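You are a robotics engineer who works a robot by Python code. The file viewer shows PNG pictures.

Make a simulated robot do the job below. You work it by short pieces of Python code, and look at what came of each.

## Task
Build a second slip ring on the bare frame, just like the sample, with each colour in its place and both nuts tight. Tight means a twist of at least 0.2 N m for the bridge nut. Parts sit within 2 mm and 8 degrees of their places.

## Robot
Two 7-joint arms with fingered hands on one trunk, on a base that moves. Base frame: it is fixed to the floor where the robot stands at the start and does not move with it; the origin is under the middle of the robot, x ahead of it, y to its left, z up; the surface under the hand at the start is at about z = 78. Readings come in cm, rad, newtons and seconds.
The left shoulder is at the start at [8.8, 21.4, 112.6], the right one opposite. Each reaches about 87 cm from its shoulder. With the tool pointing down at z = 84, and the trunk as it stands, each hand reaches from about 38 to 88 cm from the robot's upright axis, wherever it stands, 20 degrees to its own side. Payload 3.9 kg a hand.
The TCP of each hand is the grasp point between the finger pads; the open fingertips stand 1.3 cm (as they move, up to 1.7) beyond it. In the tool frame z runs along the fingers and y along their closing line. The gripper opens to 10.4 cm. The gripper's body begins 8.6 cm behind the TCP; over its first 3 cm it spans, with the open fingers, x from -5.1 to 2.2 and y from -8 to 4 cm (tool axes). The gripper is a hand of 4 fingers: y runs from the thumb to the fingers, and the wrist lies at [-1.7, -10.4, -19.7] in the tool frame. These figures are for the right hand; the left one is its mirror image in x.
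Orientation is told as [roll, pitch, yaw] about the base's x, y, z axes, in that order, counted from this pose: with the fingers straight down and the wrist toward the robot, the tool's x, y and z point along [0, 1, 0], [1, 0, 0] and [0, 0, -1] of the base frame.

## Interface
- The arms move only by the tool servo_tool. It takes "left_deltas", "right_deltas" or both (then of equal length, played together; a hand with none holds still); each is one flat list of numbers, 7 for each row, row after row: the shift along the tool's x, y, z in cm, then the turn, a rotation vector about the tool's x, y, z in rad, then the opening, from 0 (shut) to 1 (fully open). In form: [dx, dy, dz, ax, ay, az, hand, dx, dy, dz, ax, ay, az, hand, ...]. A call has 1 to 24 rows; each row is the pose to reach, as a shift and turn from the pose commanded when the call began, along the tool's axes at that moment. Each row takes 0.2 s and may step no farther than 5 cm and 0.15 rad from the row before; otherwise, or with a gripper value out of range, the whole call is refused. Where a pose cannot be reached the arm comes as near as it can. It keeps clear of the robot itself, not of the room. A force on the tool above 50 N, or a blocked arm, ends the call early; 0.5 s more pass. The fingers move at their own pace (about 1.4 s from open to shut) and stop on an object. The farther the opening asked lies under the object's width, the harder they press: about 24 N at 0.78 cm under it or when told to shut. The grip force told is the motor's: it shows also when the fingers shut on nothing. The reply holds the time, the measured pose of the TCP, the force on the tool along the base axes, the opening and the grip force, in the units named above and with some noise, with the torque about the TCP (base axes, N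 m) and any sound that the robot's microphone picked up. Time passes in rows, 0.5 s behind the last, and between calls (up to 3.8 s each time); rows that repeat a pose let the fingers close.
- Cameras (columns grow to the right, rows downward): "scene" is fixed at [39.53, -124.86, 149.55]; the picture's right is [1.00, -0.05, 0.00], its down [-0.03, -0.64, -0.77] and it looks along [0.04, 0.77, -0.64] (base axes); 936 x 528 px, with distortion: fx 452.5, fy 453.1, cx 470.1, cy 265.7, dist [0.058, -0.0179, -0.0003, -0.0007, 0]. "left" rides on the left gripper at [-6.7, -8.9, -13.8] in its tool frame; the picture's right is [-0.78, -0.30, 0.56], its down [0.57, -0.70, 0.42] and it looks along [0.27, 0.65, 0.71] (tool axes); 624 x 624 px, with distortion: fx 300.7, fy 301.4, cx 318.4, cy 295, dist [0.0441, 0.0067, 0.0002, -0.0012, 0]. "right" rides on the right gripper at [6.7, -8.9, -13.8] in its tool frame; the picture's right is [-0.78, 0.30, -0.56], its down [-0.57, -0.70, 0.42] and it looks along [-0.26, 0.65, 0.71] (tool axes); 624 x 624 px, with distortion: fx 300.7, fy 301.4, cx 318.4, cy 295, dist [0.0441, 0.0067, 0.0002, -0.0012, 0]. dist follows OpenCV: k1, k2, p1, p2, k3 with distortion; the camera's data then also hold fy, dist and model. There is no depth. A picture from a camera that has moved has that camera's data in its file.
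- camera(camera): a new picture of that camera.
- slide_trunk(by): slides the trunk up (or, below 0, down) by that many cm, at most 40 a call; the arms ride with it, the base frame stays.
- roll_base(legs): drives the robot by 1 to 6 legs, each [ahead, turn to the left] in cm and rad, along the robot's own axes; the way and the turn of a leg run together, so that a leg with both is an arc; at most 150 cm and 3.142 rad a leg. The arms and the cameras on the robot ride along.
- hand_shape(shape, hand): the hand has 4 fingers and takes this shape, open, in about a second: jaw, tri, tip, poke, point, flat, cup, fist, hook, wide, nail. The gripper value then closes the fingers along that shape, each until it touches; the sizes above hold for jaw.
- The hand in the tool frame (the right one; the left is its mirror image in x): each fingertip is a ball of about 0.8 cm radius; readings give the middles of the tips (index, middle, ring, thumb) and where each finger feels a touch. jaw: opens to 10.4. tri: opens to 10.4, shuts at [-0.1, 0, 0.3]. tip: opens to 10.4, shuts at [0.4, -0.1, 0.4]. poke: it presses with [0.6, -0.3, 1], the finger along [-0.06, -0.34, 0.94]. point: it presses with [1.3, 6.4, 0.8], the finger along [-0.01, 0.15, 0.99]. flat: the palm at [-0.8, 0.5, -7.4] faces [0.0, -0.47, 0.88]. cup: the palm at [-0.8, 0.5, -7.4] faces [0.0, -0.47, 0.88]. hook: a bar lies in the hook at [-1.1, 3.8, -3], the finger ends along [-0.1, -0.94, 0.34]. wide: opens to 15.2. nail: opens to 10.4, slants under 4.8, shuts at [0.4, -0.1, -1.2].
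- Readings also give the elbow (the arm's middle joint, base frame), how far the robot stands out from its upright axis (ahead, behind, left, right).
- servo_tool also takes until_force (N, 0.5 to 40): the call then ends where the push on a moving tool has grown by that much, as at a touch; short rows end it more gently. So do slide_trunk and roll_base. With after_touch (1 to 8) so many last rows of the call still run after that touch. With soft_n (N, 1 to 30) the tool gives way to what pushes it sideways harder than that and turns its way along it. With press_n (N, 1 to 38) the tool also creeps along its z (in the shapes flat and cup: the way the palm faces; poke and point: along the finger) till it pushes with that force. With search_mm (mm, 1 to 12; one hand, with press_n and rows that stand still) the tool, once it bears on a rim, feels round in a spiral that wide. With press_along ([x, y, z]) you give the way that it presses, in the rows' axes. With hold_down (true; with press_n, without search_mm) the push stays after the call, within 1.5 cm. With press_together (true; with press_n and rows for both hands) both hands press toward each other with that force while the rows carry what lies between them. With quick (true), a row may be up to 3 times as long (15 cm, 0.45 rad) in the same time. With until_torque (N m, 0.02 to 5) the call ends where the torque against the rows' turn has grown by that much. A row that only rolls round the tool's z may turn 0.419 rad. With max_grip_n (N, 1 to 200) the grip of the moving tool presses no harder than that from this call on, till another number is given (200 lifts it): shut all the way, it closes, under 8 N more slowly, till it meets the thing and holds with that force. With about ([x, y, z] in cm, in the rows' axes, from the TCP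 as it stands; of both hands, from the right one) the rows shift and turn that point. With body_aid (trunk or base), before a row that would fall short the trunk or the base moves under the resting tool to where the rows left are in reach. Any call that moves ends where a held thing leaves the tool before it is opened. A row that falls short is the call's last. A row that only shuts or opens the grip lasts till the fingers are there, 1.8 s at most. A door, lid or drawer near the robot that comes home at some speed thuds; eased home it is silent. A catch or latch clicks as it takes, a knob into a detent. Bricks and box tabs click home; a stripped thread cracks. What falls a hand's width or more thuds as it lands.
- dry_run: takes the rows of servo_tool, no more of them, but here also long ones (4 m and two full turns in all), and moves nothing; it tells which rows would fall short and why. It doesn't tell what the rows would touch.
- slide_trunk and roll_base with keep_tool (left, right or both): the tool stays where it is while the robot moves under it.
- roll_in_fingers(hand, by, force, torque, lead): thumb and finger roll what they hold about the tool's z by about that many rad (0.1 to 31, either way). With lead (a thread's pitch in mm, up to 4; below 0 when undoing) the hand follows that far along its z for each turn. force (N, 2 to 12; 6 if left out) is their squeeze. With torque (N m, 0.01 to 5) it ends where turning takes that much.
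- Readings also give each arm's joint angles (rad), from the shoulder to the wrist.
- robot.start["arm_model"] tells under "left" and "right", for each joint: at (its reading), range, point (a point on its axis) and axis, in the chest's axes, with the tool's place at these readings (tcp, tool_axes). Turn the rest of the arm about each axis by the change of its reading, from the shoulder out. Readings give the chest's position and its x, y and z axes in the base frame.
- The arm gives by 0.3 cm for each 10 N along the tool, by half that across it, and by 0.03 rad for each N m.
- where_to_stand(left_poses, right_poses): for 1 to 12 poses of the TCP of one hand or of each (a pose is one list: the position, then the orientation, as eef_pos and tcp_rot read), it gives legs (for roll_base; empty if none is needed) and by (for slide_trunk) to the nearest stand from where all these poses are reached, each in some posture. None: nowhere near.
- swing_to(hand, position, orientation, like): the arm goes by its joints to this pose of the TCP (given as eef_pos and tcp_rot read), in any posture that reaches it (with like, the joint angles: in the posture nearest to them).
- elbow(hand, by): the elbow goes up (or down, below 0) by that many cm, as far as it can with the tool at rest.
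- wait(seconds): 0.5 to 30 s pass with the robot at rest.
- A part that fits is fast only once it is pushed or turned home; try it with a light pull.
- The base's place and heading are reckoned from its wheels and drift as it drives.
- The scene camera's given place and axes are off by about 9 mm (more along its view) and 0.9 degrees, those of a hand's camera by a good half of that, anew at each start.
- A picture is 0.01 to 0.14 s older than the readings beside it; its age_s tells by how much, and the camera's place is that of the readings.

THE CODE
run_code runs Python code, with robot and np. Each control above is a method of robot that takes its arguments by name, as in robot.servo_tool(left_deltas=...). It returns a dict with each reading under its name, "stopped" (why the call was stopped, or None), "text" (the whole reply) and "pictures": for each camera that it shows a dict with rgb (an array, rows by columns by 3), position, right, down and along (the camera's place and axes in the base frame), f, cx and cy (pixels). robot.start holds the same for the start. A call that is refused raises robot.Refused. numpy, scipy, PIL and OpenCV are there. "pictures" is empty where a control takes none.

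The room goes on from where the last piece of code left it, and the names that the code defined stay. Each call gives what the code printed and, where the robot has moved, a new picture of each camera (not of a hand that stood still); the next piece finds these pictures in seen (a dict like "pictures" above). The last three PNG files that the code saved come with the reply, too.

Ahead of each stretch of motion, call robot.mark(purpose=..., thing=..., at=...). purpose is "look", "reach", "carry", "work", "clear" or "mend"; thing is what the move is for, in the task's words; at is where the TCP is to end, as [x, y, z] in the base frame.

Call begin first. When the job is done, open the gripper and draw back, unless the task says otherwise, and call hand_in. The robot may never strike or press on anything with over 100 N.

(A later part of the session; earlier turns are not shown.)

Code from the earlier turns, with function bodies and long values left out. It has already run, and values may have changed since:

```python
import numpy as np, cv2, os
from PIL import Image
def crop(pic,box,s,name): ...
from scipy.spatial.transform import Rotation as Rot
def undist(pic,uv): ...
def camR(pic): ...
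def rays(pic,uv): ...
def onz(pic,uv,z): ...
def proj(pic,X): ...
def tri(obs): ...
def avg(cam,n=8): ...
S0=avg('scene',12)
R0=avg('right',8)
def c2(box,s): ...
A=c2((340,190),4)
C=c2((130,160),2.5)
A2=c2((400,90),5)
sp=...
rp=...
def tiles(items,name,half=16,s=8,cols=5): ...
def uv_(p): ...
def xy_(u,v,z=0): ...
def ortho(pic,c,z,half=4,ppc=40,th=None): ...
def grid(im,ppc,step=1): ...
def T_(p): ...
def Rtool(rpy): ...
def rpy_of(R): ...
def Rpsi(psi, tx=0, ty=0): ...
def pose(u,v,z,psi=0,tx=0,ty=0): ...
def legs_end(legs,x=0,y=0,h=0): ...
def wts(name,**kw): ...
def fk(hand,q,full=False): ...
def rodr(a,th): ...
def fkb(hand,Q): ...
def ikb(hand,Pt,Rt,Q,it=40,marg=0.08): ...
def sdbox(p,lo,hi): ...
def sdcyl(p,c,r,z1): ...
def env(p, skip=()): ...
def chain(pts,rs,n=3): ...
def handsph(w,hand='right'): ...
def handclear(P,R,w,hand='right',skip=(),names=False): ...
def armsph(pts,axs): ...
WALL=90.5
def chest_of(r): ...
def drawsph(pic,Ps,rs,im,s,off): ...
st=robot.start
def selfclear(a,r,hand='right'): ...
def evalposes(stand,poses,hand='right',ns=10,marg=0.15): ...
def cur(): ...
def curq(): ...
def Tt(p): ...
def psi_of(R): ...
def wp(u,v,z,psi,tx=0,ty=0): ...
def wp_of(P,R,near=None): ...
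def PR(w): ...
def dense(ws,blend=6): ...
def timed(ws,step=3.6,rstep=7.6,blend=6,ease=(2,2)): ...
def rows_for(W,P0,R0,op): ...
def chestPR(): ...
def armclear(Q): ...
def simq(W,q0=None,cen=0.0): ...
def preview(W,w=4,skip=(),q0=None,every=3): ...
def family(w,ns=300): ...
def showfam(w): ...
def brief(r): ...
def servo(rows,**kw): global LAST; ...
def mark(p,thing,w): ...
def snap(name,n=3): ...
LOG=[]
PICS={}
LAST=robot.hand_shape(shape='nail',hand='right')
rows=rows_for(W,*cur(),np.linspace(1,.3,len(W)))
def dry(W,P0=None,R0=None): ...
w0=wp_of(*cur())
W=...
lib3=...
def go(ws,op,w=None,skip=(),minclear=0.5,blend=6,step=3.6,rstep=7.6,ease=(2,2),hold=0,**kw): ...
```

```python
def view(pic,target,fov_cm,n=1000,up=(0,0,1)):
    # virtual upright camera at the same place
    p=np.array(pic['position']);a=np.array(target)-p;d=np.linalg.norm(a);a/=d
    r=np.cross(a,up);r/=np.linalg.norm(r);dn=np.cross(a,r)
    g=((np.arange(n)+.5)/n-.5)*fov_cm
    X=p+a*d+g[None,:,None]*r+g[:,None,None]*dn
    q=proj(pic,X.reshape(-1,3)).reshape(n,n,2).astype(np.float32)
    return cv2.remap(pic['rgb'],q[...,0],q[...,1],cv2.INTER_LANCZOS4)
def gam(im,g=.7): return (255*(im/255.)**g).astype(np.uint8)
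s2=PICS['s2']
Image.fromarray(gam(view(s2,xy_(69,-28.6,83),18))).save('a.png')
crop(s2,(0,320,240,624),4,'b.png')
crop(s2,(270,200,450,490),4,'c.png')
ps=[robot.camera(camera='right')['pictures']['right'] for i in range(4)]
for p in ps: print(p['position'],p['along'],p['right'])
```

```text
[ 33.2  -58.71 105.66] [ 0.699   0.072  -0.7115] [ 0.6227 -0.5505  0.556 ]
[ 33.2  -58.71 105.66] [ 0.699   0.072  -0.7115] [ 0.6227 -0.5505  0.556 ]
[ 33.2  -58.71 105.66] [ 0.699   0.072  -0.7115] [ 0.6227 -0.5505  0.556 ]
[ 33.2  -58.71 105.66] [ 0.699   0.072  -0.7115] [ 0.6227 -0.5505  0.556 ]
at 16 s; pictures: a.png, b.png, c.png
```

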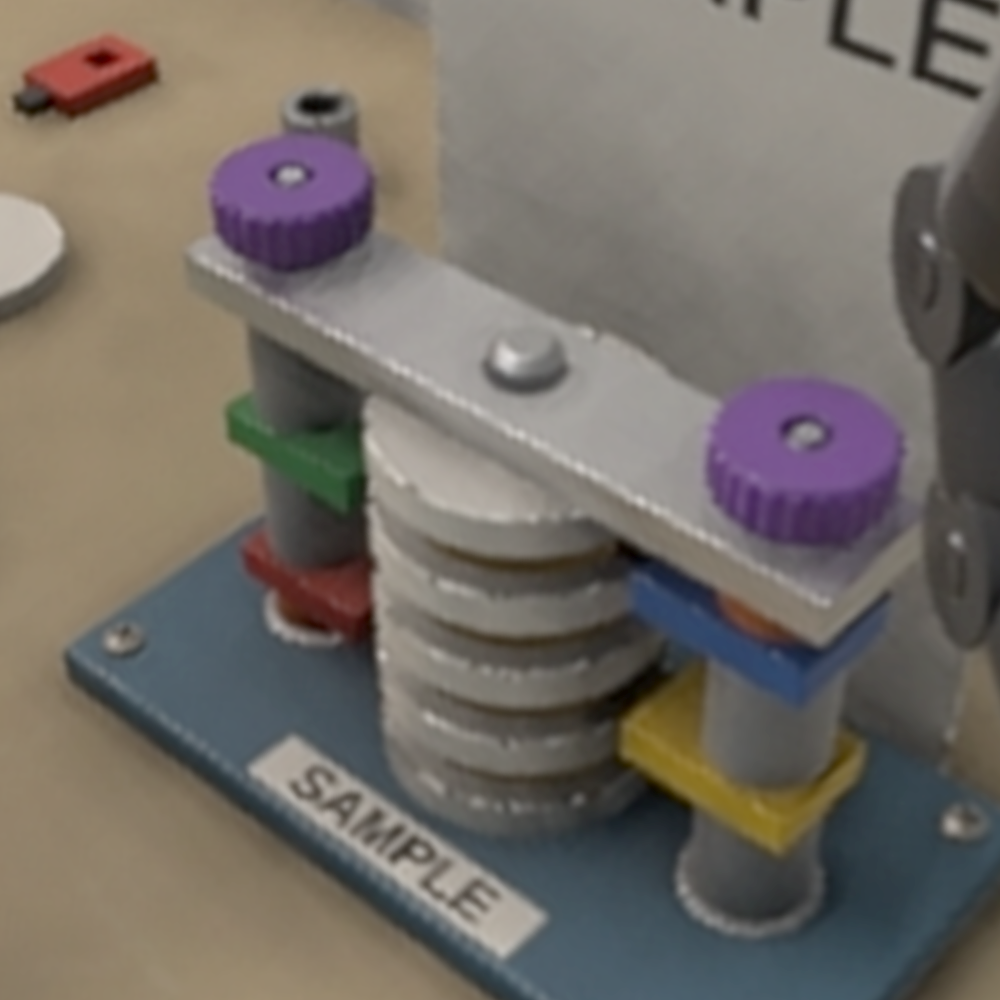

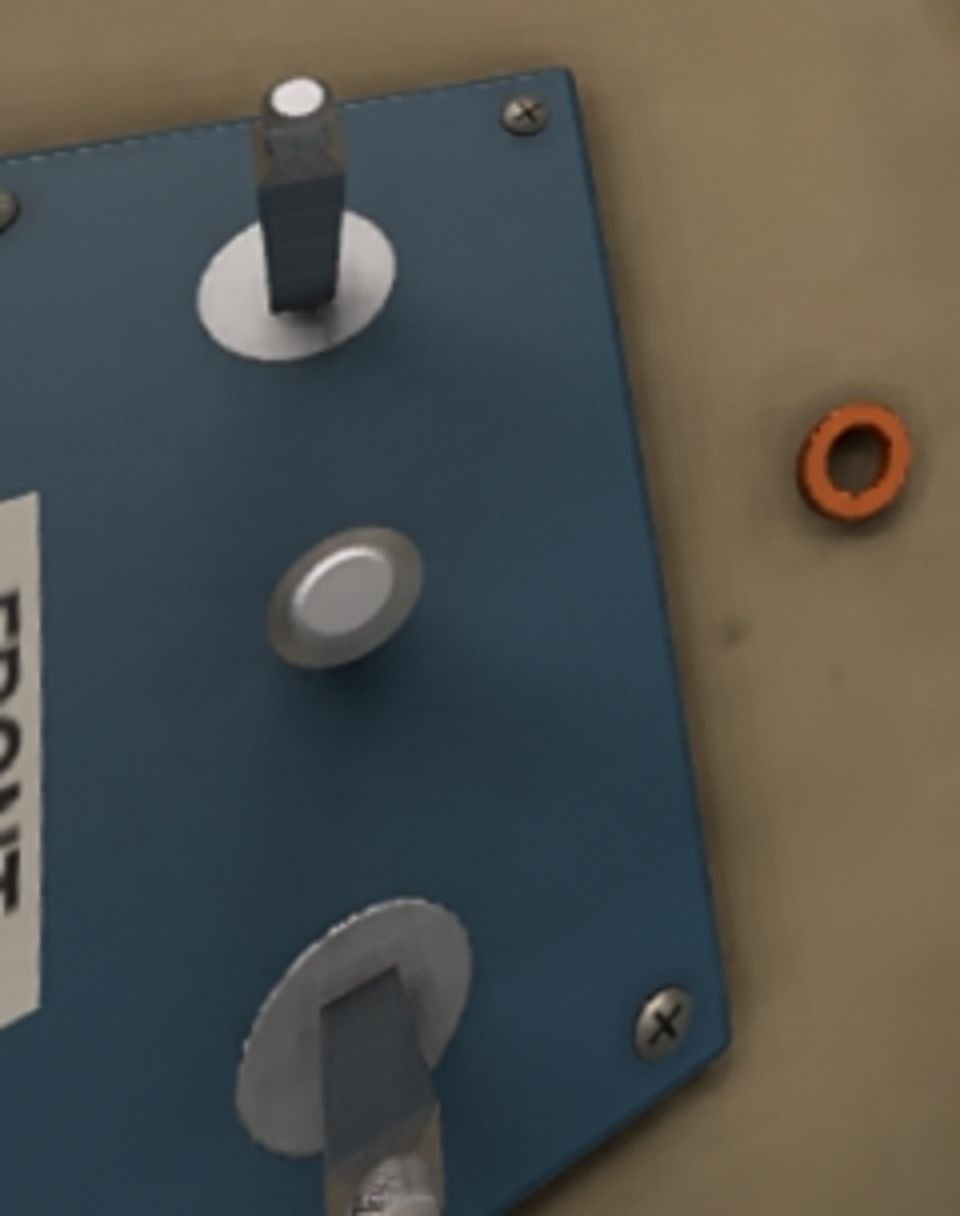

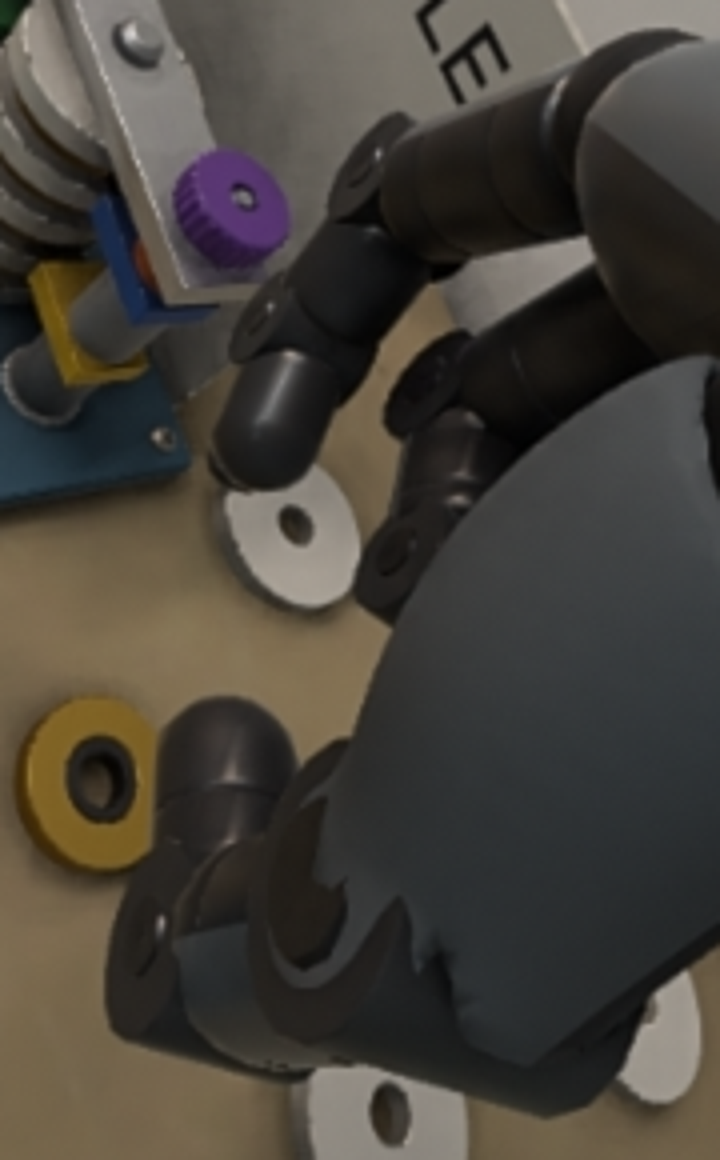

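```python
lib4=r'''
from scipy.ndimage import map_coordinates, gaussian_filter1d
from scipy.optimize import least_squares
def lin(pic):
    if '_lin' not in pic: pic['_lin']=(pic['rgb']/255.)**1.0
    return pic['_lin']
def sample(pic,q):
    I=lin(pic);return np.stack([map_coordinates(I[...,c],[q[...,1],q[...,0]],order=3,mode='nearest',prefilter=False) for c in range(3)],-1)
def edges(pic,q,nrm,rad,thr=0.02,score=None):
    s=np.arange(-rad-1.5,rad+1.51,0.25)
    pr=sample(pic,q[:,None]+s[None,:,None]*nrm[:,None])
    g=np.gradient(pr,0.25,axis=1)
    m=np.linalg.norm(g,axis=2) if score is None else g@np.asarray(score,float)
    m=m*np.exp(-0.5*(s/(rad*1.5))**2*0.3)
    mm=m[:,6:-6];i=mm.argmax(1)+6;k=np.arange(len(q))
    a,b,c=m[k,i-1],m[k,i],m[k,i+1]
    off=s[i]+0.25*np.clip(0.5*(a-c)/np.minimum(a-2*b+c,-1e-9),-1,1)
    H,Wd=pic['rgb'].shape[:2]
    ok=(b>thr)&(b>=a)&(b>=c)&(q[:,0]>3)&(q[:,1]>3)&(q[:,0]<Wd-4)&(q[:,1]<H-4)
    return off,ok,b,pr[k,np.maximum(i-6,0)],pr[k,np.minimum(i+6,len(s)-1)]
def circ(c,r,n=60,R=np.eye(3),a0=0,a1=360):
    t=np.radians(np.linspace(a0,a1,n,endpoint=(a1-a0)<360));d=np.c_[np.cos(t),np.sin(t),0*t]@R.T
    return np.asarray(c)+r*d,d
def normals(pic,X,d):
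    # image normals of curves with outward direction d and tangent t (given as d = (outward, tangent))
    o,t=d;q=proj(pic,X);tq=proj(pic,X+0.01*t)-q;oq=proj(pic,X+0.01*o)-q
    n=np.c_[tq[:,1],-tq[:,0]];n/=np.linalg.norm(n,axis=1,keepdims=True)+1e-12
    return q,n*np.sign(np.sum(n*oq,1))[:,None]
def fitmodel(pics,model,p0,rads=(4,2.5,1.5,1.2),prior=None,thr=0.02,fs=0.3):
    # model(p,pic)-> list of (X,outward,tangent,opts); opts: score, inside (colour test), outside
    p=np.array(p0,float);p0=p.copy()
    for rad in rads:
        T=[]
        for pic in pics:
            Tp=[]
            for X,o,t,op in model(p,pic):
                q,n=normals(pic,X,(o,t));off,ok,b,ci,co=edges(pic,q,n,rad,op.get('thr',thr),op.get('score'))
                if 'inside' in op: ok&=op['inside'](ci)
                if 'outside' in op: ok&=op['outside'](co)
                if 'vis' in op: ok&=op['vis']
                Tp.append((q+off[:,None]*n,n,ok))
            T.append(Tp)
        def res(p):
            out=[]
            for pic,Tp in zip(pics,T):
                for (X,o,t,op),(e,n,ok) in zip(model(p,pic),Tp): out.append(op.get('w',1)*np.sum((proj(pic,X)-e)*n,1)[ok])
            if prior is not None: out.append((p-p0)/np.asarray(prior)*0.3)
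            return np.concatenate(out)
        s=least_squares(res,p,loss='cauchy',f_scale=max(fs,rad/4),x_scale='jac');p=s.x
    r=res(p);nin=int((np.abs(r)<0.6).sum())
    return p,dict(n=nin,of=sum(len(t[2]) for Tp in T for t in Tp),rms=float(np.sqrt(np.mean(np.minimum(r*r,.36)))) if len(r) else 9,T=T,J=s.jac)
def cprim(c,r,n=60,R=np.eye(3),a0=0,a1=360,**op):
    X,d=circ(c,r,n,R,a0,a1);return X,d,np.cross(R[:,2],d),op
def sprim(a,b,out,n=8,**op):
    a=np.array(a,float);b=np.array(b,float);t=np.linspace(.1,.9,n)[:,None]
    return a+(b-a)*t,np.tile(out,(n,1)),np.tile((b-a)/np.linalg.norm(b-a),(n,1)),op
def overlay(pic,prims,center=None,half=None,size=500,T=None,g=.75):
    qs=[proj(pic,x[0]) for x in prims];al=np.vstack(qs)
    if center is None: center=(al.max(0)+al.min(0))/2
    if half is None: half=np.ptp(al,axis=0).max()/2+8
    s=size/(2*half);M=np.array([[s,0,-(center[0]-half)*s],[0,s,-(center[1]-half)*s]])
    im=gam(cv2.warpAffine(pic['rgb'],M,(size,size),flags=cv2.INTER_CUBIC),g)
    for q in qs:
        for x in q: cv2.circle(im,tuple(int(round(v*16)) for v in M@np.r_[x,1]),16,(0,255,0),-1,cv2.LINE_AA,4)
    if T is not None:
        for e,n,ok in T:
            for x in e[ok]: cv2.circle(im,tuple(int(round(v*16)) for v in M@np.r_[x,1]),14,(255,0,255),-1,cv2.LINE_AA,4)
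    return im
def sheet(ims,name,cols=4):
    ims=list(ims)
    while len(ims)%cols: ims.append(np.zeros_like(ims[0]))
    Image.fromarray(np.vstack([np.hstack(ims[i:i+cols]) for i in range(0,len(ims),cols)])).save(name)
def label(im,t): cv2.putText(im,t,(3,16),0,0.55,(255,255,0),1);return im
LUM=np.ones(3)/3**.5
def isgrey(lo,hi,tol=.14): return lambda c:(c.mean(1)>lo)&(c.mean(1)<hi)&(np.abs(c[:,0]-c[:,2])<tol*(c.mean(1)+.15)*1.6)
isgold=lambda c:(c[:,0]>.3)&(c[:,2]<.55*c[:,0])&(c[:,1]>.6*c[:,0])
isorange=lambda c:(c[:,0]>.3)&(c[:,1]<.68*c[:,0])
ispurple=lambda c:(c[:,2]>1.25*c[:,1])&(c[:,0]>1.05*c[:,1])
KIND=dict(disc=dict(r=2.5,ri=.65,h=.7,col=isgrey(.4,1.1),so=[0,0,-1.7],si=LUM),
 ring=dict(r=2,ri=1.0,h=.8,col=isgold,so=np.array([-1,-.5,1.2]),si=[1,.7,-.3]),
 orr=dict(r=.95,ri=.6,h=.7,col=isorange,so=[-1.2,.6,.4],si=[1.3,0,0]),
 sp=dict(r=.95,ri=.6,h=2.3,col=isgrey(.2,.8),so=[.9,.2,-1.1],si=LUM),
 nut=dict(r=1.3,ri=.3,h=1.3,col=ispurple,so=[-.3,1.2,-1],si=LUM))
def kind(k): return 'orr' if k[:2]=='or' else k.rstrip('0123456789')
'''
exec(lib4)
# nominal mount
for k,p in PICS.items():
    P_=np.array(p['read']['right_eef_pos']);R_=Rtool(p['read']['right_tcp_rot'])
    print(k,((p['position']-P_)@R_).round(2),(R_.T@camR(p)).T.round(4).tolist())
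print(((R0['position']-st['right_eef_pos'])@Rtool(st['right_tcp_rot'])).round(2),(Rtool(st['right_tcp_rot']).T@camR(R0)).T.round(4).tolist())
UV={'s0':dict(disc1=(224,403),sp1=(169,397),sp2=(274,419),ring1=(75,606),nutS1=(227,524)),
's1':dict(disc1=(234,273),sp1=(177,263),sp2=(288,287),ring1=(133,431),ring3=(261,531),or2=(194,582),disc3=(315,600),disc4=(375,562),sp3=(369,480),nutS1=(266,348)),
's2':dict(disc1=(239,127),sp1=(167,84),ring1=(119,254),ring3=(294,395),or2=(214,435),disc3=(367,479),disc2=(344,331),ring4=(494,578),nut1=(456,597),nutS1=(293,160),nutS2=(330,250))}
OBS={};ims=[]
for nm,d in UV.items():
    pic=PICS[nm]
    for k,uv in d.items():
        kk=KIND[kind(k.replace('S',''))];z=78+kk['h'] if 'S' not in k else 88.2
        c0=onz(pic,uv,z)
        def model(p,pic):
            c=np.r_[p[:2],z];m=[cprim(c,p[3],40,score=kk['si'],outside=kk['col'])] if kind(k.replace('S',''))!='nut' else []
            to=pic['position']-c;a=np.degrees(np.arctan2(to[1],to[0])) if 'a' not in memo else memo['a'];memo['a']=a
            if kind(k)=='disc': m+=[cprim(c,p[2],60,score=kk['so'],inside=kk['col'])]
            else: m+=[cprim(c,p[2],40,a0=a+75,a1=a+285,score=kk['so'],inside=kk['col'])]
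            return m
        memo={}
        p,inf=fitmodel([pic],model,[c0[0],c0[1],kk['r'],kk['ri']],rads=(3,2,1.2,1.2),prior=[1,1,.1,.1])
        OBS[(nm,k)]=proj(pic,np.r_[p[:2],z])[0]
        print(nm,k,Tt(np.r_[p[:2],z]).round(2),p[2:].round(3),inf['n'],inf['of'],round(inf['rms'],2))
        ims.append(label(overlay(pic,model(p,pic),size=220,T=inf['T'][0]),nm+k))
sheet(ims,'a.png',7)
```

```text
s0 [  6.6   -8.9  -13.77] [[-0.7765, 0.2971, -0.5557], [-0.5724, -0.7014, 0.4247], [-0.2636, 0.6479, 0.7147]]
s1 [  6.61  -8.99 -13.93] [[-0.776, 0.2953, -0.5574], [-0.5725, -0.7008, 0.4257], [-0.2649, 0.6494, 0.7128]]
s2 [  6.71  -8.85 -13.66] [[-0.7743, 0.2968, -0.5589], [-0.5737, -0.702, 0.422], [-0.2671, 0.6474, 0.7138]]
[  6.7   -9.04 -13.79] [[-0.7766, 0.2996, -0.5542], [-0.5735, -0.7003, 0.425], [-0.2608, 0.6479, 0.7157]]
s0 disc1 [71.03 -9.72 78.7 ] [2.532 0.639] 103 100 0.15
s0 sp1 [61.72 -8.63 80.3 ] [1.013 0.594] 84 80 0.13
s0 sp2 [ 79.93 -13.53  80.3 ] [0.978 0.58 ] 84 80 0.14
s0 ring1 [ 53.99 -30.24  78.8 ] [1.98  1.041] 55 80 0.14
s0 nutS1 [ 68.04 -25.88  88.2 ] [1.301 0.3  ] 44 40 0.12
s1 disc1 [70.98 -9.29 78.7 ] [2.561 0.628] 104 100 0.13
s1 sp1 [61.58 -8.17 80.3 ] [0.999 0.592] 84 80 0.13
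s1 sp2 [ 80.01 -13.08  80.3 ] [0.987 0.562] 84 80 0.08
s1 ring1 [ 53.76 -30.02  78.8 ] [2.007 1.055] 84 80 0.08
s1 ring3 [ 65.91 -46.17  78.8 ] [2.011 1.03 ] 84 80 0.15
s1 or2 [ 57.78 -46.8   78.7 ] [1.009 0.624] 84 80 0.15
s1 disc3 [ 70.93 -55.95  78.7 ] [2.563 0.662] 86 100 0.18
s1 disc4 [ 81.5  -57.48  78.7 ] [2.564 0.65 ] 104 100 0.17
s1 sp3 [ 83.99 -47.87  80.3 ] [1.016 0.609] 84 80 0.1
s1 nutS1 [ 68.02 -25.43  88.2 ] [1.332 0.3  ] 44 40 0.06
s2 disc1 [71.03 -8.54 78.7 ] [2.595 0.641] 104 100 0.13
s2 sp1 [61.54 -7.4  80.3 ] [1.003 0.601] 84 80 0.13
s2 ring1 [ 53.62 -29.64  78.8 ] [2.026 1.065] 79 80 0.08
s2 ring3 [ 65.92 -45.94  78.8 ] [2.031 1.05 ] 70 80 0.22
s2 or2 [ 57.71 -46.57  78.7 ] [1.018 0.641] 84 80 0.16
s2 disc3 [ 71.07 -55.81  78.7 ] [2.6   0.669] 80 100 0.15
s2 disc2 [ 75.46 -40.85  78.7 ] [2.601 0.669] 86 100 0.15
s2 ring4 [ 83.22 -70.57  78.8 ] [2.036 1.043] 84 80 0.21
s2 nut1 [ 76.02 -67.98  79.3 ] [1.332 0.3  ] 44 40 0.17
s2 nutS1 [ 68.5  -24.22  88.2 ] [1.347 0.3  ] 42 40 0.2
s2 nutS2 [ 68.47 -34.97  88.2 ] [1.346 0.3  ] 41 40 0.19
at 16 s; pictures: a.png
```

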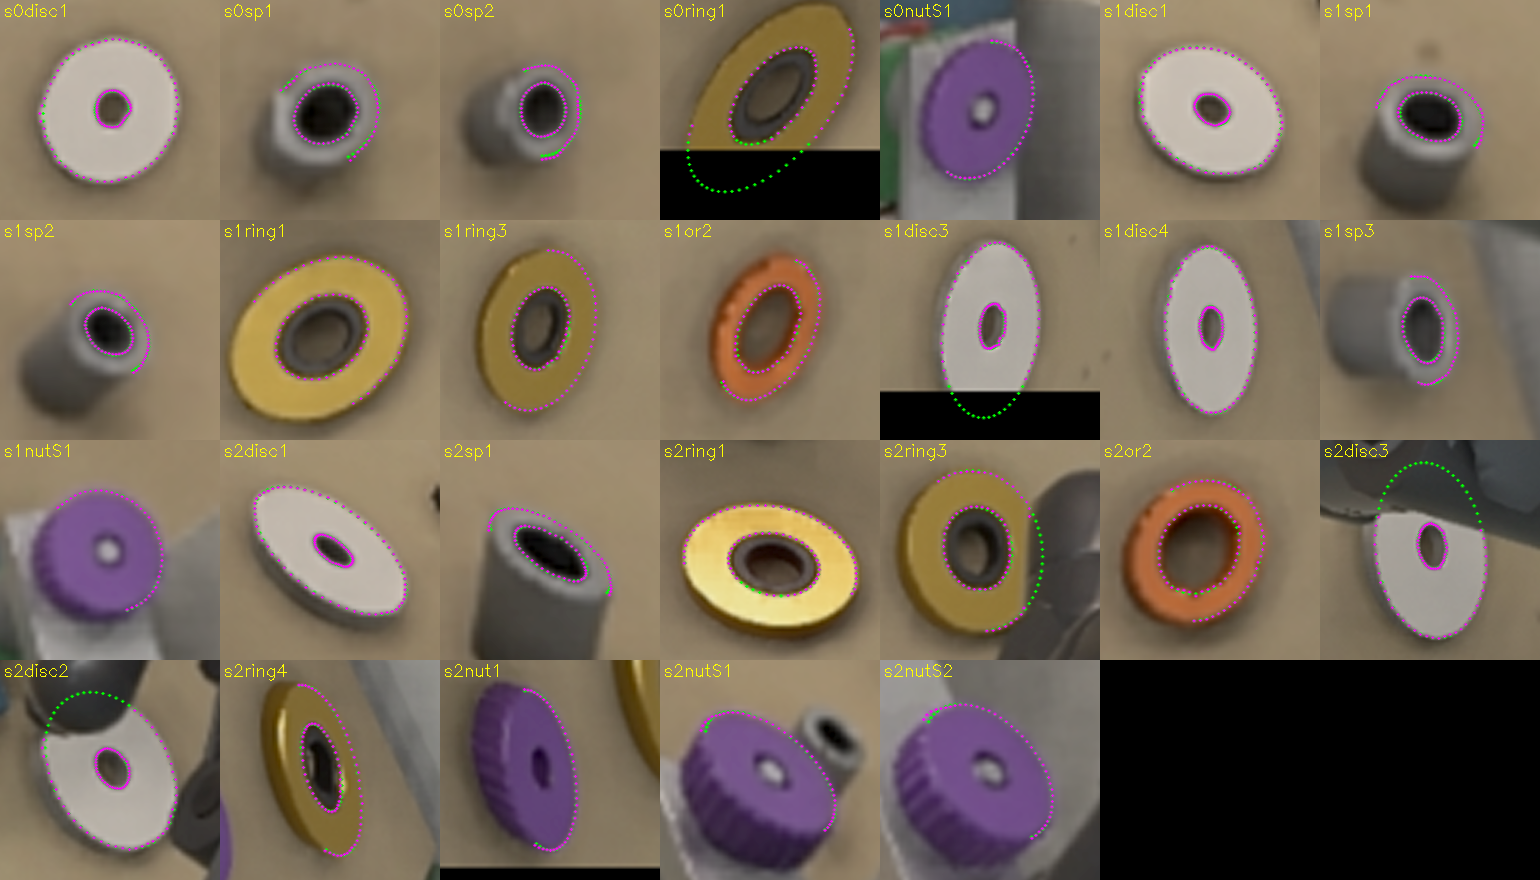

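```python
print(seen['right']['position'],seen['right']['along'],s2['position'],s2['along'])
CAMT=np.array([6.66,-8.93,-13.79])
CAMR=np.array([[-0.7762,0.297,-0.556],[-0.573,-0.701,0.4245],[-0.264,0.648,0.7145]]).T
U_,_,V_=np.linalg.svd(CAMR);CAMR=U_@V_
def toolcam(pic,t=None,R=None):
    t=CAMT if t is None else t;R=CAMR if R is None else R
    o=dict(pic);o['position']=t;o['right'],o['down'],o['along']=R.T;return o
def sphprim(pic,c,r,n=48,a0=0,a1=360,**op):
    a=np.array(c)-pic['position'];d=np.linalg.norm(a);a=a/d
    x=camR(pic)[:,0];x=x-a*(x@a);x/=np.linalg.norm(x);R=np.c_[x,np.cross(a,x),a]
    return cprim(np.array(c)-a*r*r/d,r*np.sqrt(1-r*r/d/d),n,R,a0,a1,**op)
ims=[]
for nm in['s0','s1','s2']:
    pic=toolcam(PICS[nm]);tips=np.array(pic['read']['right_fingertips'])
    for i in(0,3): ims.append(overlay(pic,[sphprim(pic,tips[i],.8)],half=35,size=420,g=.5))
sheet(ims,'a.png',3)
a=PICS['s0']['rgb'][200:560,380:624].astype(float);b=PICS['s1']['rgb'][200:560,380:624].astype(float);c=PICS['s2']['rgb'][200:560,380:624].astype(float)
Image.fromarray(np.clip(np.dstack([a.mean(2),b.mean(2),c.mean(2)])*1.5,0,255).astype(np.uint8)).resize((732,1080),Image.BICUBIC).save('b.png')
```

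```text
[ 33.2  -58.71 105.66] [ 0.699   0.072  -0.7115] [ 33.2  -58.71 105.66] [ 0.699   0.072  -0.7115]
at 16 s; pictures: a.png, b.png
```

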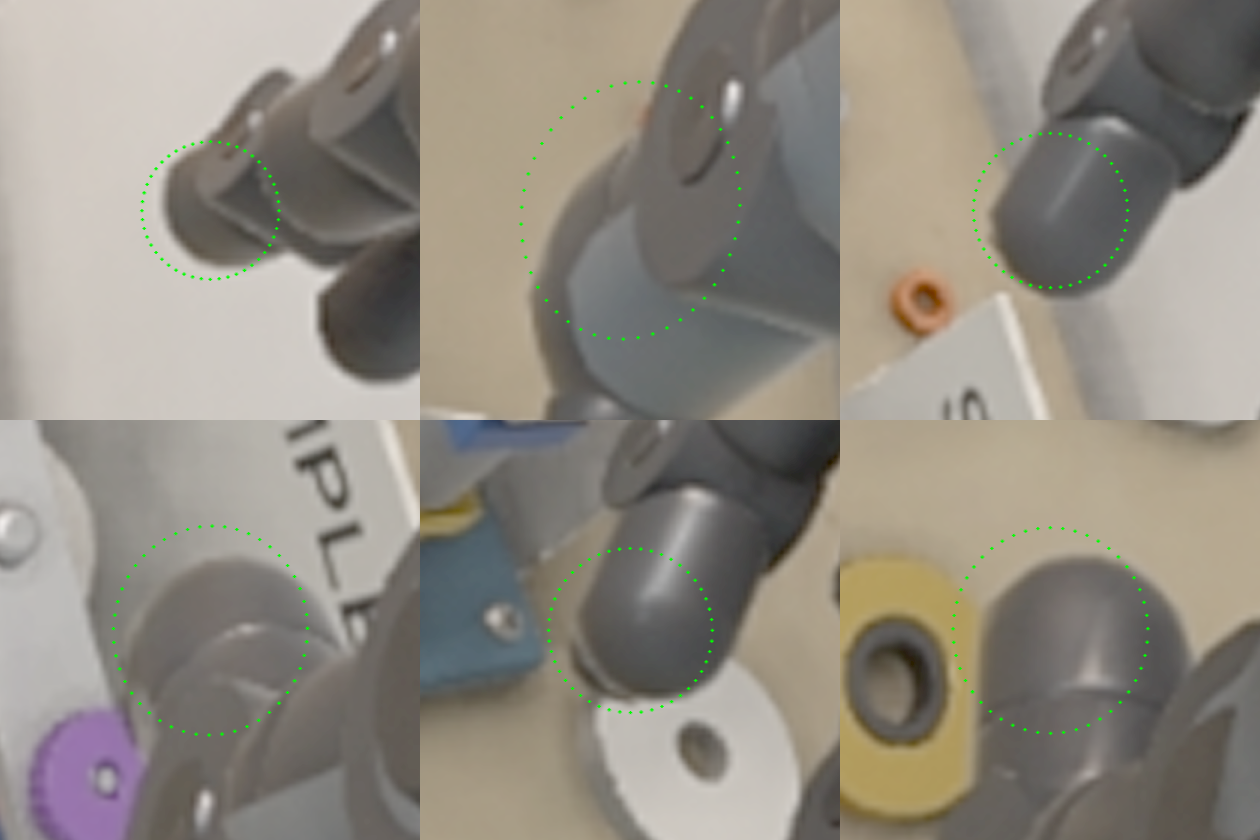

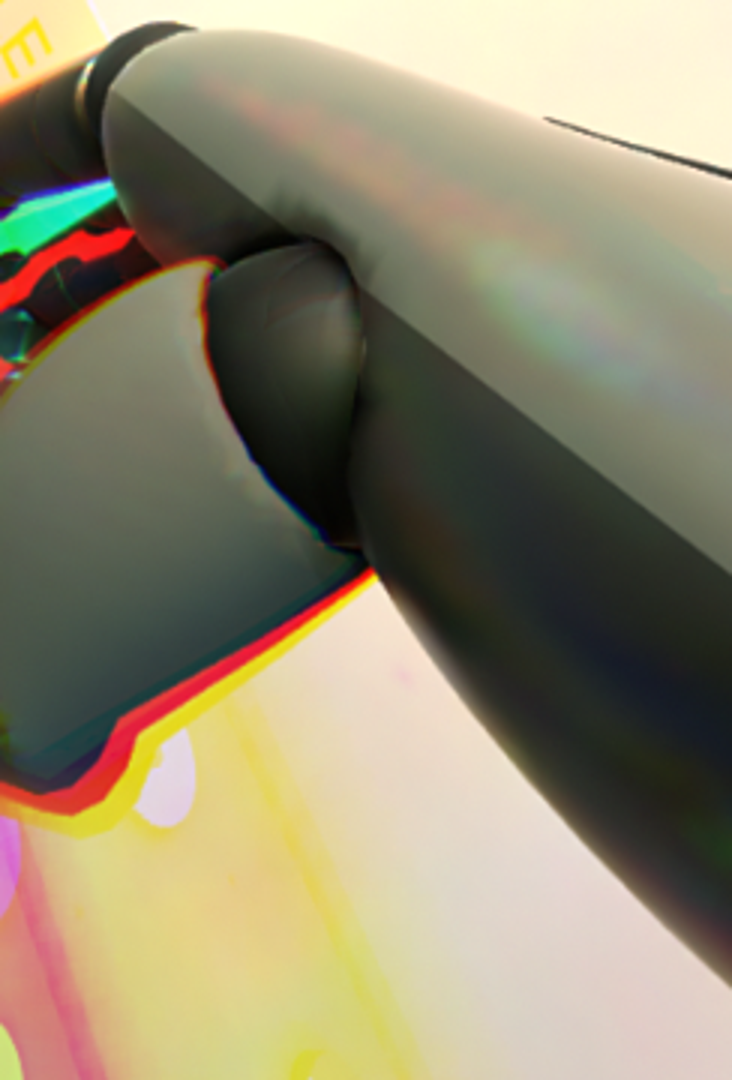

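```python
lib5=r'''
def fitpart(pic,k,c0,z=None,rads=(3,2,1.2,1.2),prior=[1,1,.1,.1]):
    kk=KIND[kind(k.replace('S',''))];z=c0[2] if z is None else z
    to=pic['position']-c0;a=np.degrees(np.arctan2(to[1],to[0]))
    def model(p,pic):
        c=np.r_[p[:2],z];m=[cprim(c,p[3],40,score=kk['si'],outside=kk['col'])] if kind(k.replace('S',''))!='nut' else []
        if kind(k)=='disc': m+=[cprim(c,p[2],60,score=kk['so'],inside=kk['col'])]
        else: m+=[cprim(c,p[2],40,a0=a+75,a1=a+285,score=kk['so'],inside=kk['col'])]
        return m
    p,inf=fitmodel([pic],model,[c0[0],c0[1],kk['r'],kk['ri']],rads=rads,prior=prior)
    return np.r_[p[:2],z],p[2:],inf,label(overlay(pic,model(p,pic),size=220,T=inf['T'][0]),pic.get('name','')+k)
def withpose(pic,P,R,t=None,Rm=None):
    t=CAMT if t is None else t;Rm=CAMR if Rm is None else Rm
    o=dict(pic);o['position']=P+R@t;o['right'],o['down'],o['along']=(R@Rm).T;o['P']=P;o['R']=R;return o
def readpose(pic,src='mix'):
    P=np.array(pic['read']['right_eef_pos'],float);R=Rtool(pic['read']['right_tcp_rot'])
    if src=='read': return P,R
    R2=camR(pic)@CAMR0.T;P2=pic['position']-R2@CAMT0
    if src=='cam': return P2,R2
    P2=pic['position']-R@CAMT0
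    return (P+P2)/2,R@Rot.from_rotvec(.2*Rot.from_matrix(R.T@R2).as_rotvec()).as_matrix()
def BA(src='read',sp_=.08,sr=.001,verbose=True):
    nms=sorted({a for a,b in OBS});ks=[k for k in dict.fromkeys(b for a,b in OBS) if sum(1 for a,b in OBS if b==k)>1]
    base={n:readpose(PICS[n],src) for n in nms}
    X0=np.array([PT0[k] for k in ks])
    def unpack(x):
        t=CAMT0+x[:3];Rm=CAMR0@Rot.from_rotvec(x[3:6]).as_matrix();cams={}
        for i,n in enumerate(nms):
            d=x[9+6*i:15+6*i];P,R=base[n];P=P+d[:3];R=Rot.from_rotvec(d[3:]).as_matrix()@R
            if n=='R0':
                Rz=Rot.from_euler('z',x[8]).as_matrix();P=Rz@P+np.r_[x[6:8],0];R=Rz@R
            cams[n]=withpose(PICS[n],P,R,t,Rm)
        return t,Rm,cams,dict(zip(ks,x[9+6*len(nms):].reshape(-1,3)))
    def res(x):
        t,Rm,cams,X=unpack(x);r=[x[:3]/.4,x[3:6]/.008,x[6:9]/[5,5,.05],(x[9:9+6*len(nms)].reshape(-1,6)/([sp_]*3+[sr]*3)).ravel()]
        for n in nms:
            kk=[k for k in ks if (n,k) in OBS]
            if kk: r.append(((proj(cams[n],[X[k] for k in kk])-np.array([OBS[(n,k)] for k in kk]))/.2).ravel())
        tc=toolcam(PICS['s0'],t,Rm)
        for tip,uv in TIPOBS: r.append((proj(tc,tip)[0]-uv)/2.0)
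        for kd in['disc','ring','sp']:
            z=np.array([X[k][2] for k in ks if kind(k)==kd])
            if len(z)>1: r.append((z-z.mean())/.02)
        return np.concatenate(r)
    s=least_squares(res,np.r_[np.zeros(9+6*len(nms)),X0.ravel()],loss='soft_l1',f_scale=2,x_scale='jac')
    t,Rm,cams,X=unpack(s.x)
    if verbose:
        sd=np.sqrt(np.diag(np.linalg.inv(s.jac.T@s.jac)))
        print(src,'cost',round(s.cost,1),len(s.fun)-len(s.x),'mount',s.x[:3].round(2),np.degrees(s.x[3:6]).round(2),'sd',sd[:3].round(2),np.degrees(sd[3:6]).round(2),'drift',s.x[6:9].round(3))
    return t,Rm,cams,X,s
'''
exec(lib5)
CAMT0=CAMT.copy();CAMR0=CAMR.copy()
R0['read']={k:v for k,v in st.items() if k not in('pictures','text')};R0['name']='R0';PICS['R0']=R0
ims=[]
for k in['disc1','disc2','disc5','ring1','ring4','sp2','or1','nut1','sp4']:
    c,r_,inf,im=fitpart(R0,k,onz(R0,rp[k],78+KIND[kind(k)]['h']));OBS[('R0',k)]=proj(R0,c)[0];ims.append(im)
for k,kk in[('nutS1','sLn'),('nutS2','sRn')]:
    c,r_,inf,im=fitpart(R0,k,onz(R0,rp[kk],88.2));OBS[('R0',k)]=proj(R0,c)[0];ims.append(im)
sheet(ims,'a.png',6)
del OBS[('s0','ring1')]
PT0={k:onz(PICS[n],OBS[(n,k)],88.2 if 'S' in k else 78+KIND[kind(k)]['h']) for n,k in OBS}
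tc=toolcam(s2);TIPOBS=[]
for nm,i,d in[('s0',0,(2,-.5)),('s1',0,(1.7,3)),('s2',0,(3.7,-1.2)),('s1',3,(3.7,5)),('s2',3,(5.7,5))]:
    tip=PICS[nm]['read']['right_fingertips'][i];TIPOBS.append((tip,proj(tc,tip)[0]+d))
for src in['read','cam','mix']:
    t_,Rm_,cams,X,s=BA(src)
for k in X: print(k,Tt(X[k]).round(2))
```

```text
read cost 7.8 44 mount [0.18 0.35 0.28] [-0.5   0.08  0.4 ] sd [0.12 0.13 0.2 ] [0.15 0.19 0.16] drift [-0.422  0.026 -0.02 ]
cam cost 8.4 44 mount [0.18 0.29 0.31] [-0.3   0.21  0.46] sd [0.12 0.13 0.2 ] [0.15 0.2  0.16] drift [-0.185  0.057 -0.023]
mix cost 6.4 44 mount [0.17 0.34 0.29] [-0.45  0.1   0.45] sd [0.12 0.13 0.2 ] [0.15 0.19 0.16] drift [-0.346  0.044 -0.021]
disc1 [70.55 -9.82 79.39]
sp1 [61.43 -8.63 80.98]
sp2 [ 79.25 -13.64  80.98]
nutS1 [ 67.37 -25.57  89.08]
ring1 [ 53.62 -29.82  79.34]
ring3 [ 65.35 -45.74  79.34]
or2 [ 57.4  -46.27  79.29]
disc3 [ 70.09 -55.27  79.39]
disc2 [ 74.46 -40.94  79.39]
ring4 [ 81.71 -69.63  79.34]
nut1 [ 74.73 -67.01  79.94]
nutS2 [ 67.29 -35.55  89.04]
at 16 s; pictures: a.png
```

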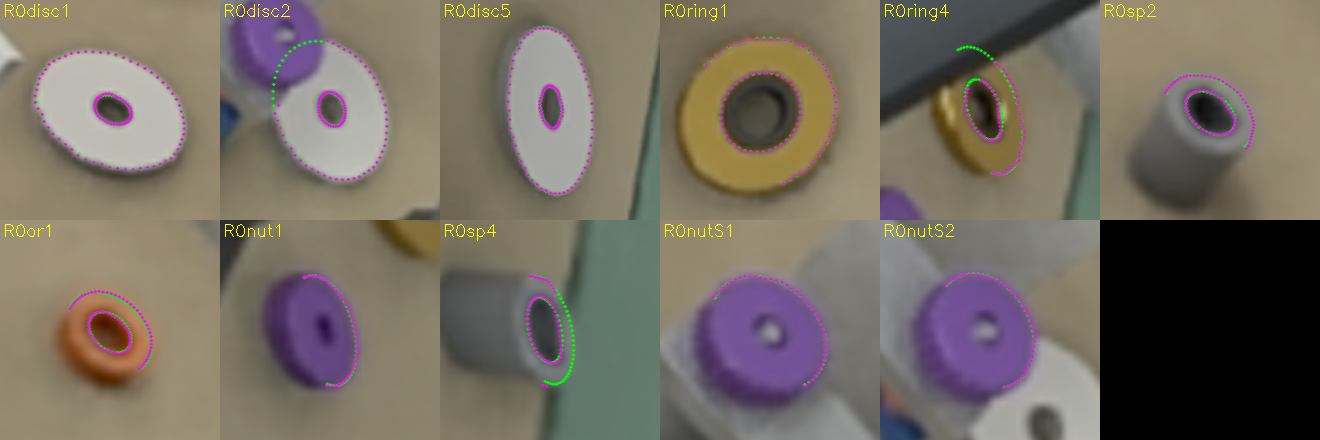

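```python
CAMT,CAMR=t_,Rm_
ims=[];SO={}
for k in sp:
    if kind(k) in KIND and k not in('sp1',):
        kk=KIND[kind(k)];c,r_,inf,im=fitpart(S0,k,onz(S0,sp[k],78+kk['h']),rads=(1.5,1.2,1.2));SO[k]=proj(S0,c)[0];ims.append(im)
SO['sp1']=np.array(sp['sp1']);SO['nutS1']=np.array(sp['sLn']);SO['nutS2']=np.array(sp['sRn'])
ks=[k for k in X if k in SO]
def scam(x):
    o=dict(S0);o['position']=S0['position']+x[:3];R=Rot.from_rotvec(x[3:]).as_matrix()@camR(S0);o['right'],o['down'],o['along']=R.T;return o
s=least_squares(lambda x:np.r_[((proj(scam(x),[X[k] for k in ks])-[SO[k] for k in ks])/.3).ravel(),x/[3,3,1,.02,.02,.04]],np.zeros(6),loss='soft_l1')
SX=s.x;SC=scam(SX);print(s.x.round(3),(s.fun[:-6]*.3).round(1))
ZT=78.6
HT=dict(disc=.79,ring=.74,sp=2.38,orr=.7,nut=1.34)
POS={}
for k in SO:
    if 'S' not in k: POS[k]=Tt(onz(SC,SO[k],ZT+HT[kind(k)]))
for k in['yel','blu','grn','red','bridge','brL','brR']: POS[k]=Tt(onz(SC,sp[k],ZT+.7))
for k in POS: print(k,POS[k].round(2),Tt(X[k]).round(2) if k in X else '')
C0=cams['R0']
for n,o in dict(signTopNear=[(SC,A2(410,310)),(C0,(170,215)),(cams['s1'],(129,222))],signTopFar=[(SC,A2(580,0)),(cams['s0'],(141,114))],
   cardL=[(SC,A(907,117)),(C0,C(455,200)),(cams['s2'],(365,111))],cardR=[(SC,A(886,245)),(C0,C(600,367))],
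   signbase=[(SC,A(626,250)),(C0,C(62,417)),(cams['s2'],(129,164))],shaft=[(SC,sp['shaft_t']),(C0,rp['shaft_t']),(cams['s2'],(85.3,467.3))],
   pl=[(SC,sp['postLt']),(cams['s2'],(74,343.7))]).items():
    X_,e=tri(o);print(n,Tt(X_).round(2),e)
print([T_(onz(SC,uv,ZT)) for uv in [(346,411),(407,412),(416,362),(271,418),(625,510),(625,114),(426,241),(626,520)]])
print([T_(onz(cams['s2'],uv,ZT)) for uv in [(527,600),(262,10),(300,105)]])
sheet(ims,'a.png',6)
```

```text
[-3.981 -0.359  0.213  0.001 -0.005 -0.011] [-0.1 -0.1  0.3 -0.1 -0.   0.2 -0.   0.1  0.1 -0.  -0.1  0.1 -0.   0.4 -0.1 -0.2 -0.  -0.1  0.1  0.2 -0.  -0.3 -0.  -0.1]
disc1 [70.59 -9.87 79.39] [70.55 -9.82 79.39]
disc2 [ 74.46 -40.97  79.39] [ 74.46 -40.94  79.39]
disc3 [ 70.12 -55.32  79.39] [ 70.09 -55.27  79.39]
disc4 [ 80.36 -56.85  79.39] 
disc5 [ 57.32 -68.46  79.39] 
ring1 [ 53.61 -29.83  79.34] [ 53.62 -29.82  79.34]
ring2 [ 80.45 -26.22  79.34] 
ring3 [ 65.36 -45.71  79.34] [ 65.35 -45.74  79.34]
ring4 [ 81.68 -69.6   79.34] [ 81.71 -69.63  79.34]
sp2 [ 79.25 -13.57  80.98] [ 79.25 -13.64  80.98]
sp3 [ 82.85 -47.43  80.98] 
sp4 [ 67.98 -71.62  80.98] 
or1 [ 82.06 -19.77  79.3 ] 
or2 [ 57.37 -46.17  79.3 ] [ 57.4  -46.27  79.29]
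nut1 [ 74.73 -67.06  79.94] [ 74.73 -67.01  79.94]
nut2 [31.56 25.03 79.94] 
sp1 [61.36 -8.72 80.98] [61.43 -8.63 80.98]
yel [ 31.14 -44.66  79.3 ] 
blu [ 52.9  -22.87  79.3 ] 
grn [ 61.74 -18.1   79.3 ] 
red [79.24 -4.81 79.3 ] 
bridge [ 32.29 -29.36  79.3 ] 
brL [ 32.29 -24.37  79.3 ] 
brR [ 32.22 -34.34  79.3 ] 
signTopNear [ 51.75 -19.84 105.58] [array([-0.2,  0.8]), array([ 2.9, -2.5]), array([-3.1, -1.5])]
signTopFar [ 52.28  22.46 104.98] [array([ 0.6, -0.2]), array([-1.7,  0.1])]
cardL [ 71.95 -24.88  95.08] [array([ 0.3, -0.2]), array([0.1, 0.5]), array([-0.4, -0.1])]
cardR [ 71.83 -36.58  95.1 ] [array([-0.1,  0.1]), array([ 0.1, -0.2])]
signbase [ 56.08 -19.5   78.8 ] [array([-0.1, -0.1]), array([ 0.2, -0.4]), array([-0. ,  0.5])]
shaft [ 49.66 -45.33  88.02] [array([0., 0.]), array([-0.1,  0.5]), array([ 0.8, -0.8])]
pl [ 49.74 -40.41  89.11] [array([-0.1,  0. ]), array([ 0.4, -0.2])]
[array([ 39.4, -70.2,  78.6]), array([ 49.9, -67.8,  78.6]), array([ 47.8, -57.1,  78.6]), array([ 27.6, -74.4,  78.6]), array([ 86.7, -75. ,  78.6]), array([88.5, 82. , 78.6]), array([ 37.3, -19.2,  78.6]), array([ 86.8, -76.4,  78.6])]
[array([ 86. , -74.1,  78.6]), array([87.3, 26.8, 78.6]), array([86.1,  1.4, 78.6])]
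at 16 s; pictures: a.png
```

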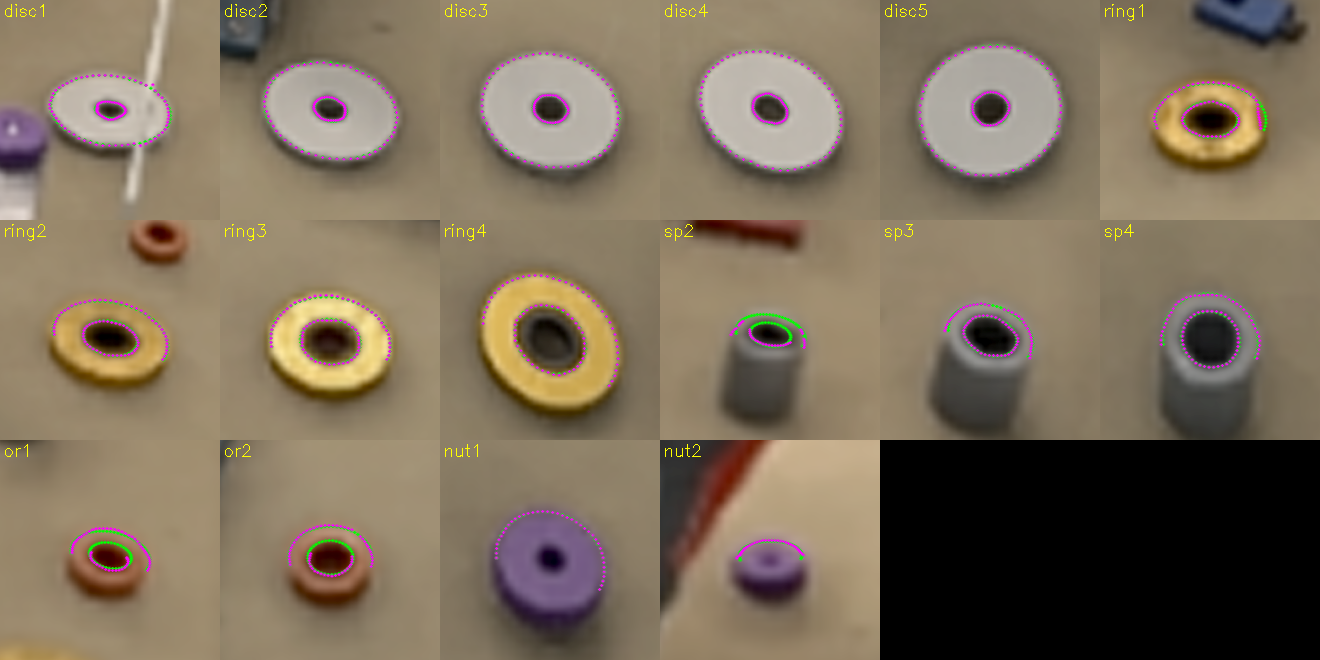

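```python
lib6=r'''
def env(p,skip=()):
    o={}
    o['table']=np.minimum(sdbox(p,(27.8,-77,60),(90,85,ZT)),sdbox(p,(-100,-150,60),(90,-74.5,ZT)))
    o['wall']=WALL+0.011*(p[...,1]+75)-p[...,0]
    a=np.array([14.6,26.9]);L=np.linalg.norm(a);a=a/L
    s=(p[...,0]-37.3)*a[0]+(p[...,2]-ZT)*a[1];n=(p[...,0]-37.3)*a[1]-(p[...,2]-ZT)*a[0]
    q=np.stack([s,p[...,1],n],-1)
    o['sign']=sdbox(q,(0,-20,-.3),(L,22.8,.3))
    o['strut']=np.maximum(sdbox(p,(37.3,-12,78),(55.6,15,100)),np.maximum(-n,(p[...,0]-55.6)*0.95+(p[...,2]-ZT)*0.3))
    o['sample']=np.minimum(np.minimum(sdbox(p,(65.9,-37.1,78),(68.7,-24.1,89.1)),sdcyl(p,(67.33,-30.56),2.5,86.8)),sdbox(p,(63.1,-38.6,78),(71.7,-22.5,79.5)))
    o['card']=sdbox(p,(71.7,-36.7,78),(72.1,-24.7,95.2))
    o['printer']=sdbox(p,(33.5,-70.7,78),(50.1,-56.8,87))
    o['tray']=sdbox(p,(59,3.3,78),(79.5,25,80.6))
    o['frame']=np.minimum(np.minimum(sdcyl(p,(49.72,-40.37),.56,89.1),sdcyl(p,(49.68,-45.37),.6,88.05)),sdcyl(p,(49.64,-50.37),.56,89.1))
    o['plate']=sdbox(p,(45.4,-53.4,78),(53.9,-37.3,79.5))
    for k in skip:o.pop(k,None)
    return o
def calib(pic):
    P,R=readpose(pic);o=withpose(pic,P,R);return o
def scene(n=3):
    p=avg('scene',n);o=dict(SC);o.pop('_lin',None);o['rgb']=p['rgb'];return o
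'''
exec(lib6);WALL=87.5
S2=scene(4);P_,R_=cur()
im=view(S2,P_-R_[:,2]*5,22,1000)
Image.fromarray(gam(im,.6)).save('a.png')
# grid of the tool's y-z plane drawn into both pictures
def planeview(pic,P,R,x=0.5,yr=(-9,9),zr=(-12,3),ppc=55):
    ys=np.arange(yr[0],yr[1],1/ppc);zs=np.arange(zr[0],zr[1],1/ppc)
    X=P+x*R[:,0]+ys[None,:,None]*R[:,1]+zs[:,None,None]*R[:,2]
    q=proj(pic,X.reshape(-1,3)).reshape(len(zs),len(ys),2).astype(np.float32)
    im=gam(cv2.remap(pic['rgb'],q[...,0],q[...,1],cv2.INTER_CUBIC),.55)
    for y in range(yr[0],yr[1]): im[::4,int((y-yr[0])*ppc)]=(255,0,0) if y==0 else (0,255,255)
    for z in range(zr[0],zr[1]): im[int((z-zr[0])*ppc),::4]=(255,0,0) if z==0 else (0,255,255)
    return im
Image.fromarray(planeview(toolcam(s2),np.zeros(3),np.eye(3),.5)).save('b.png')
```

```text
at 16 s; pictures: a.png, b.png
```

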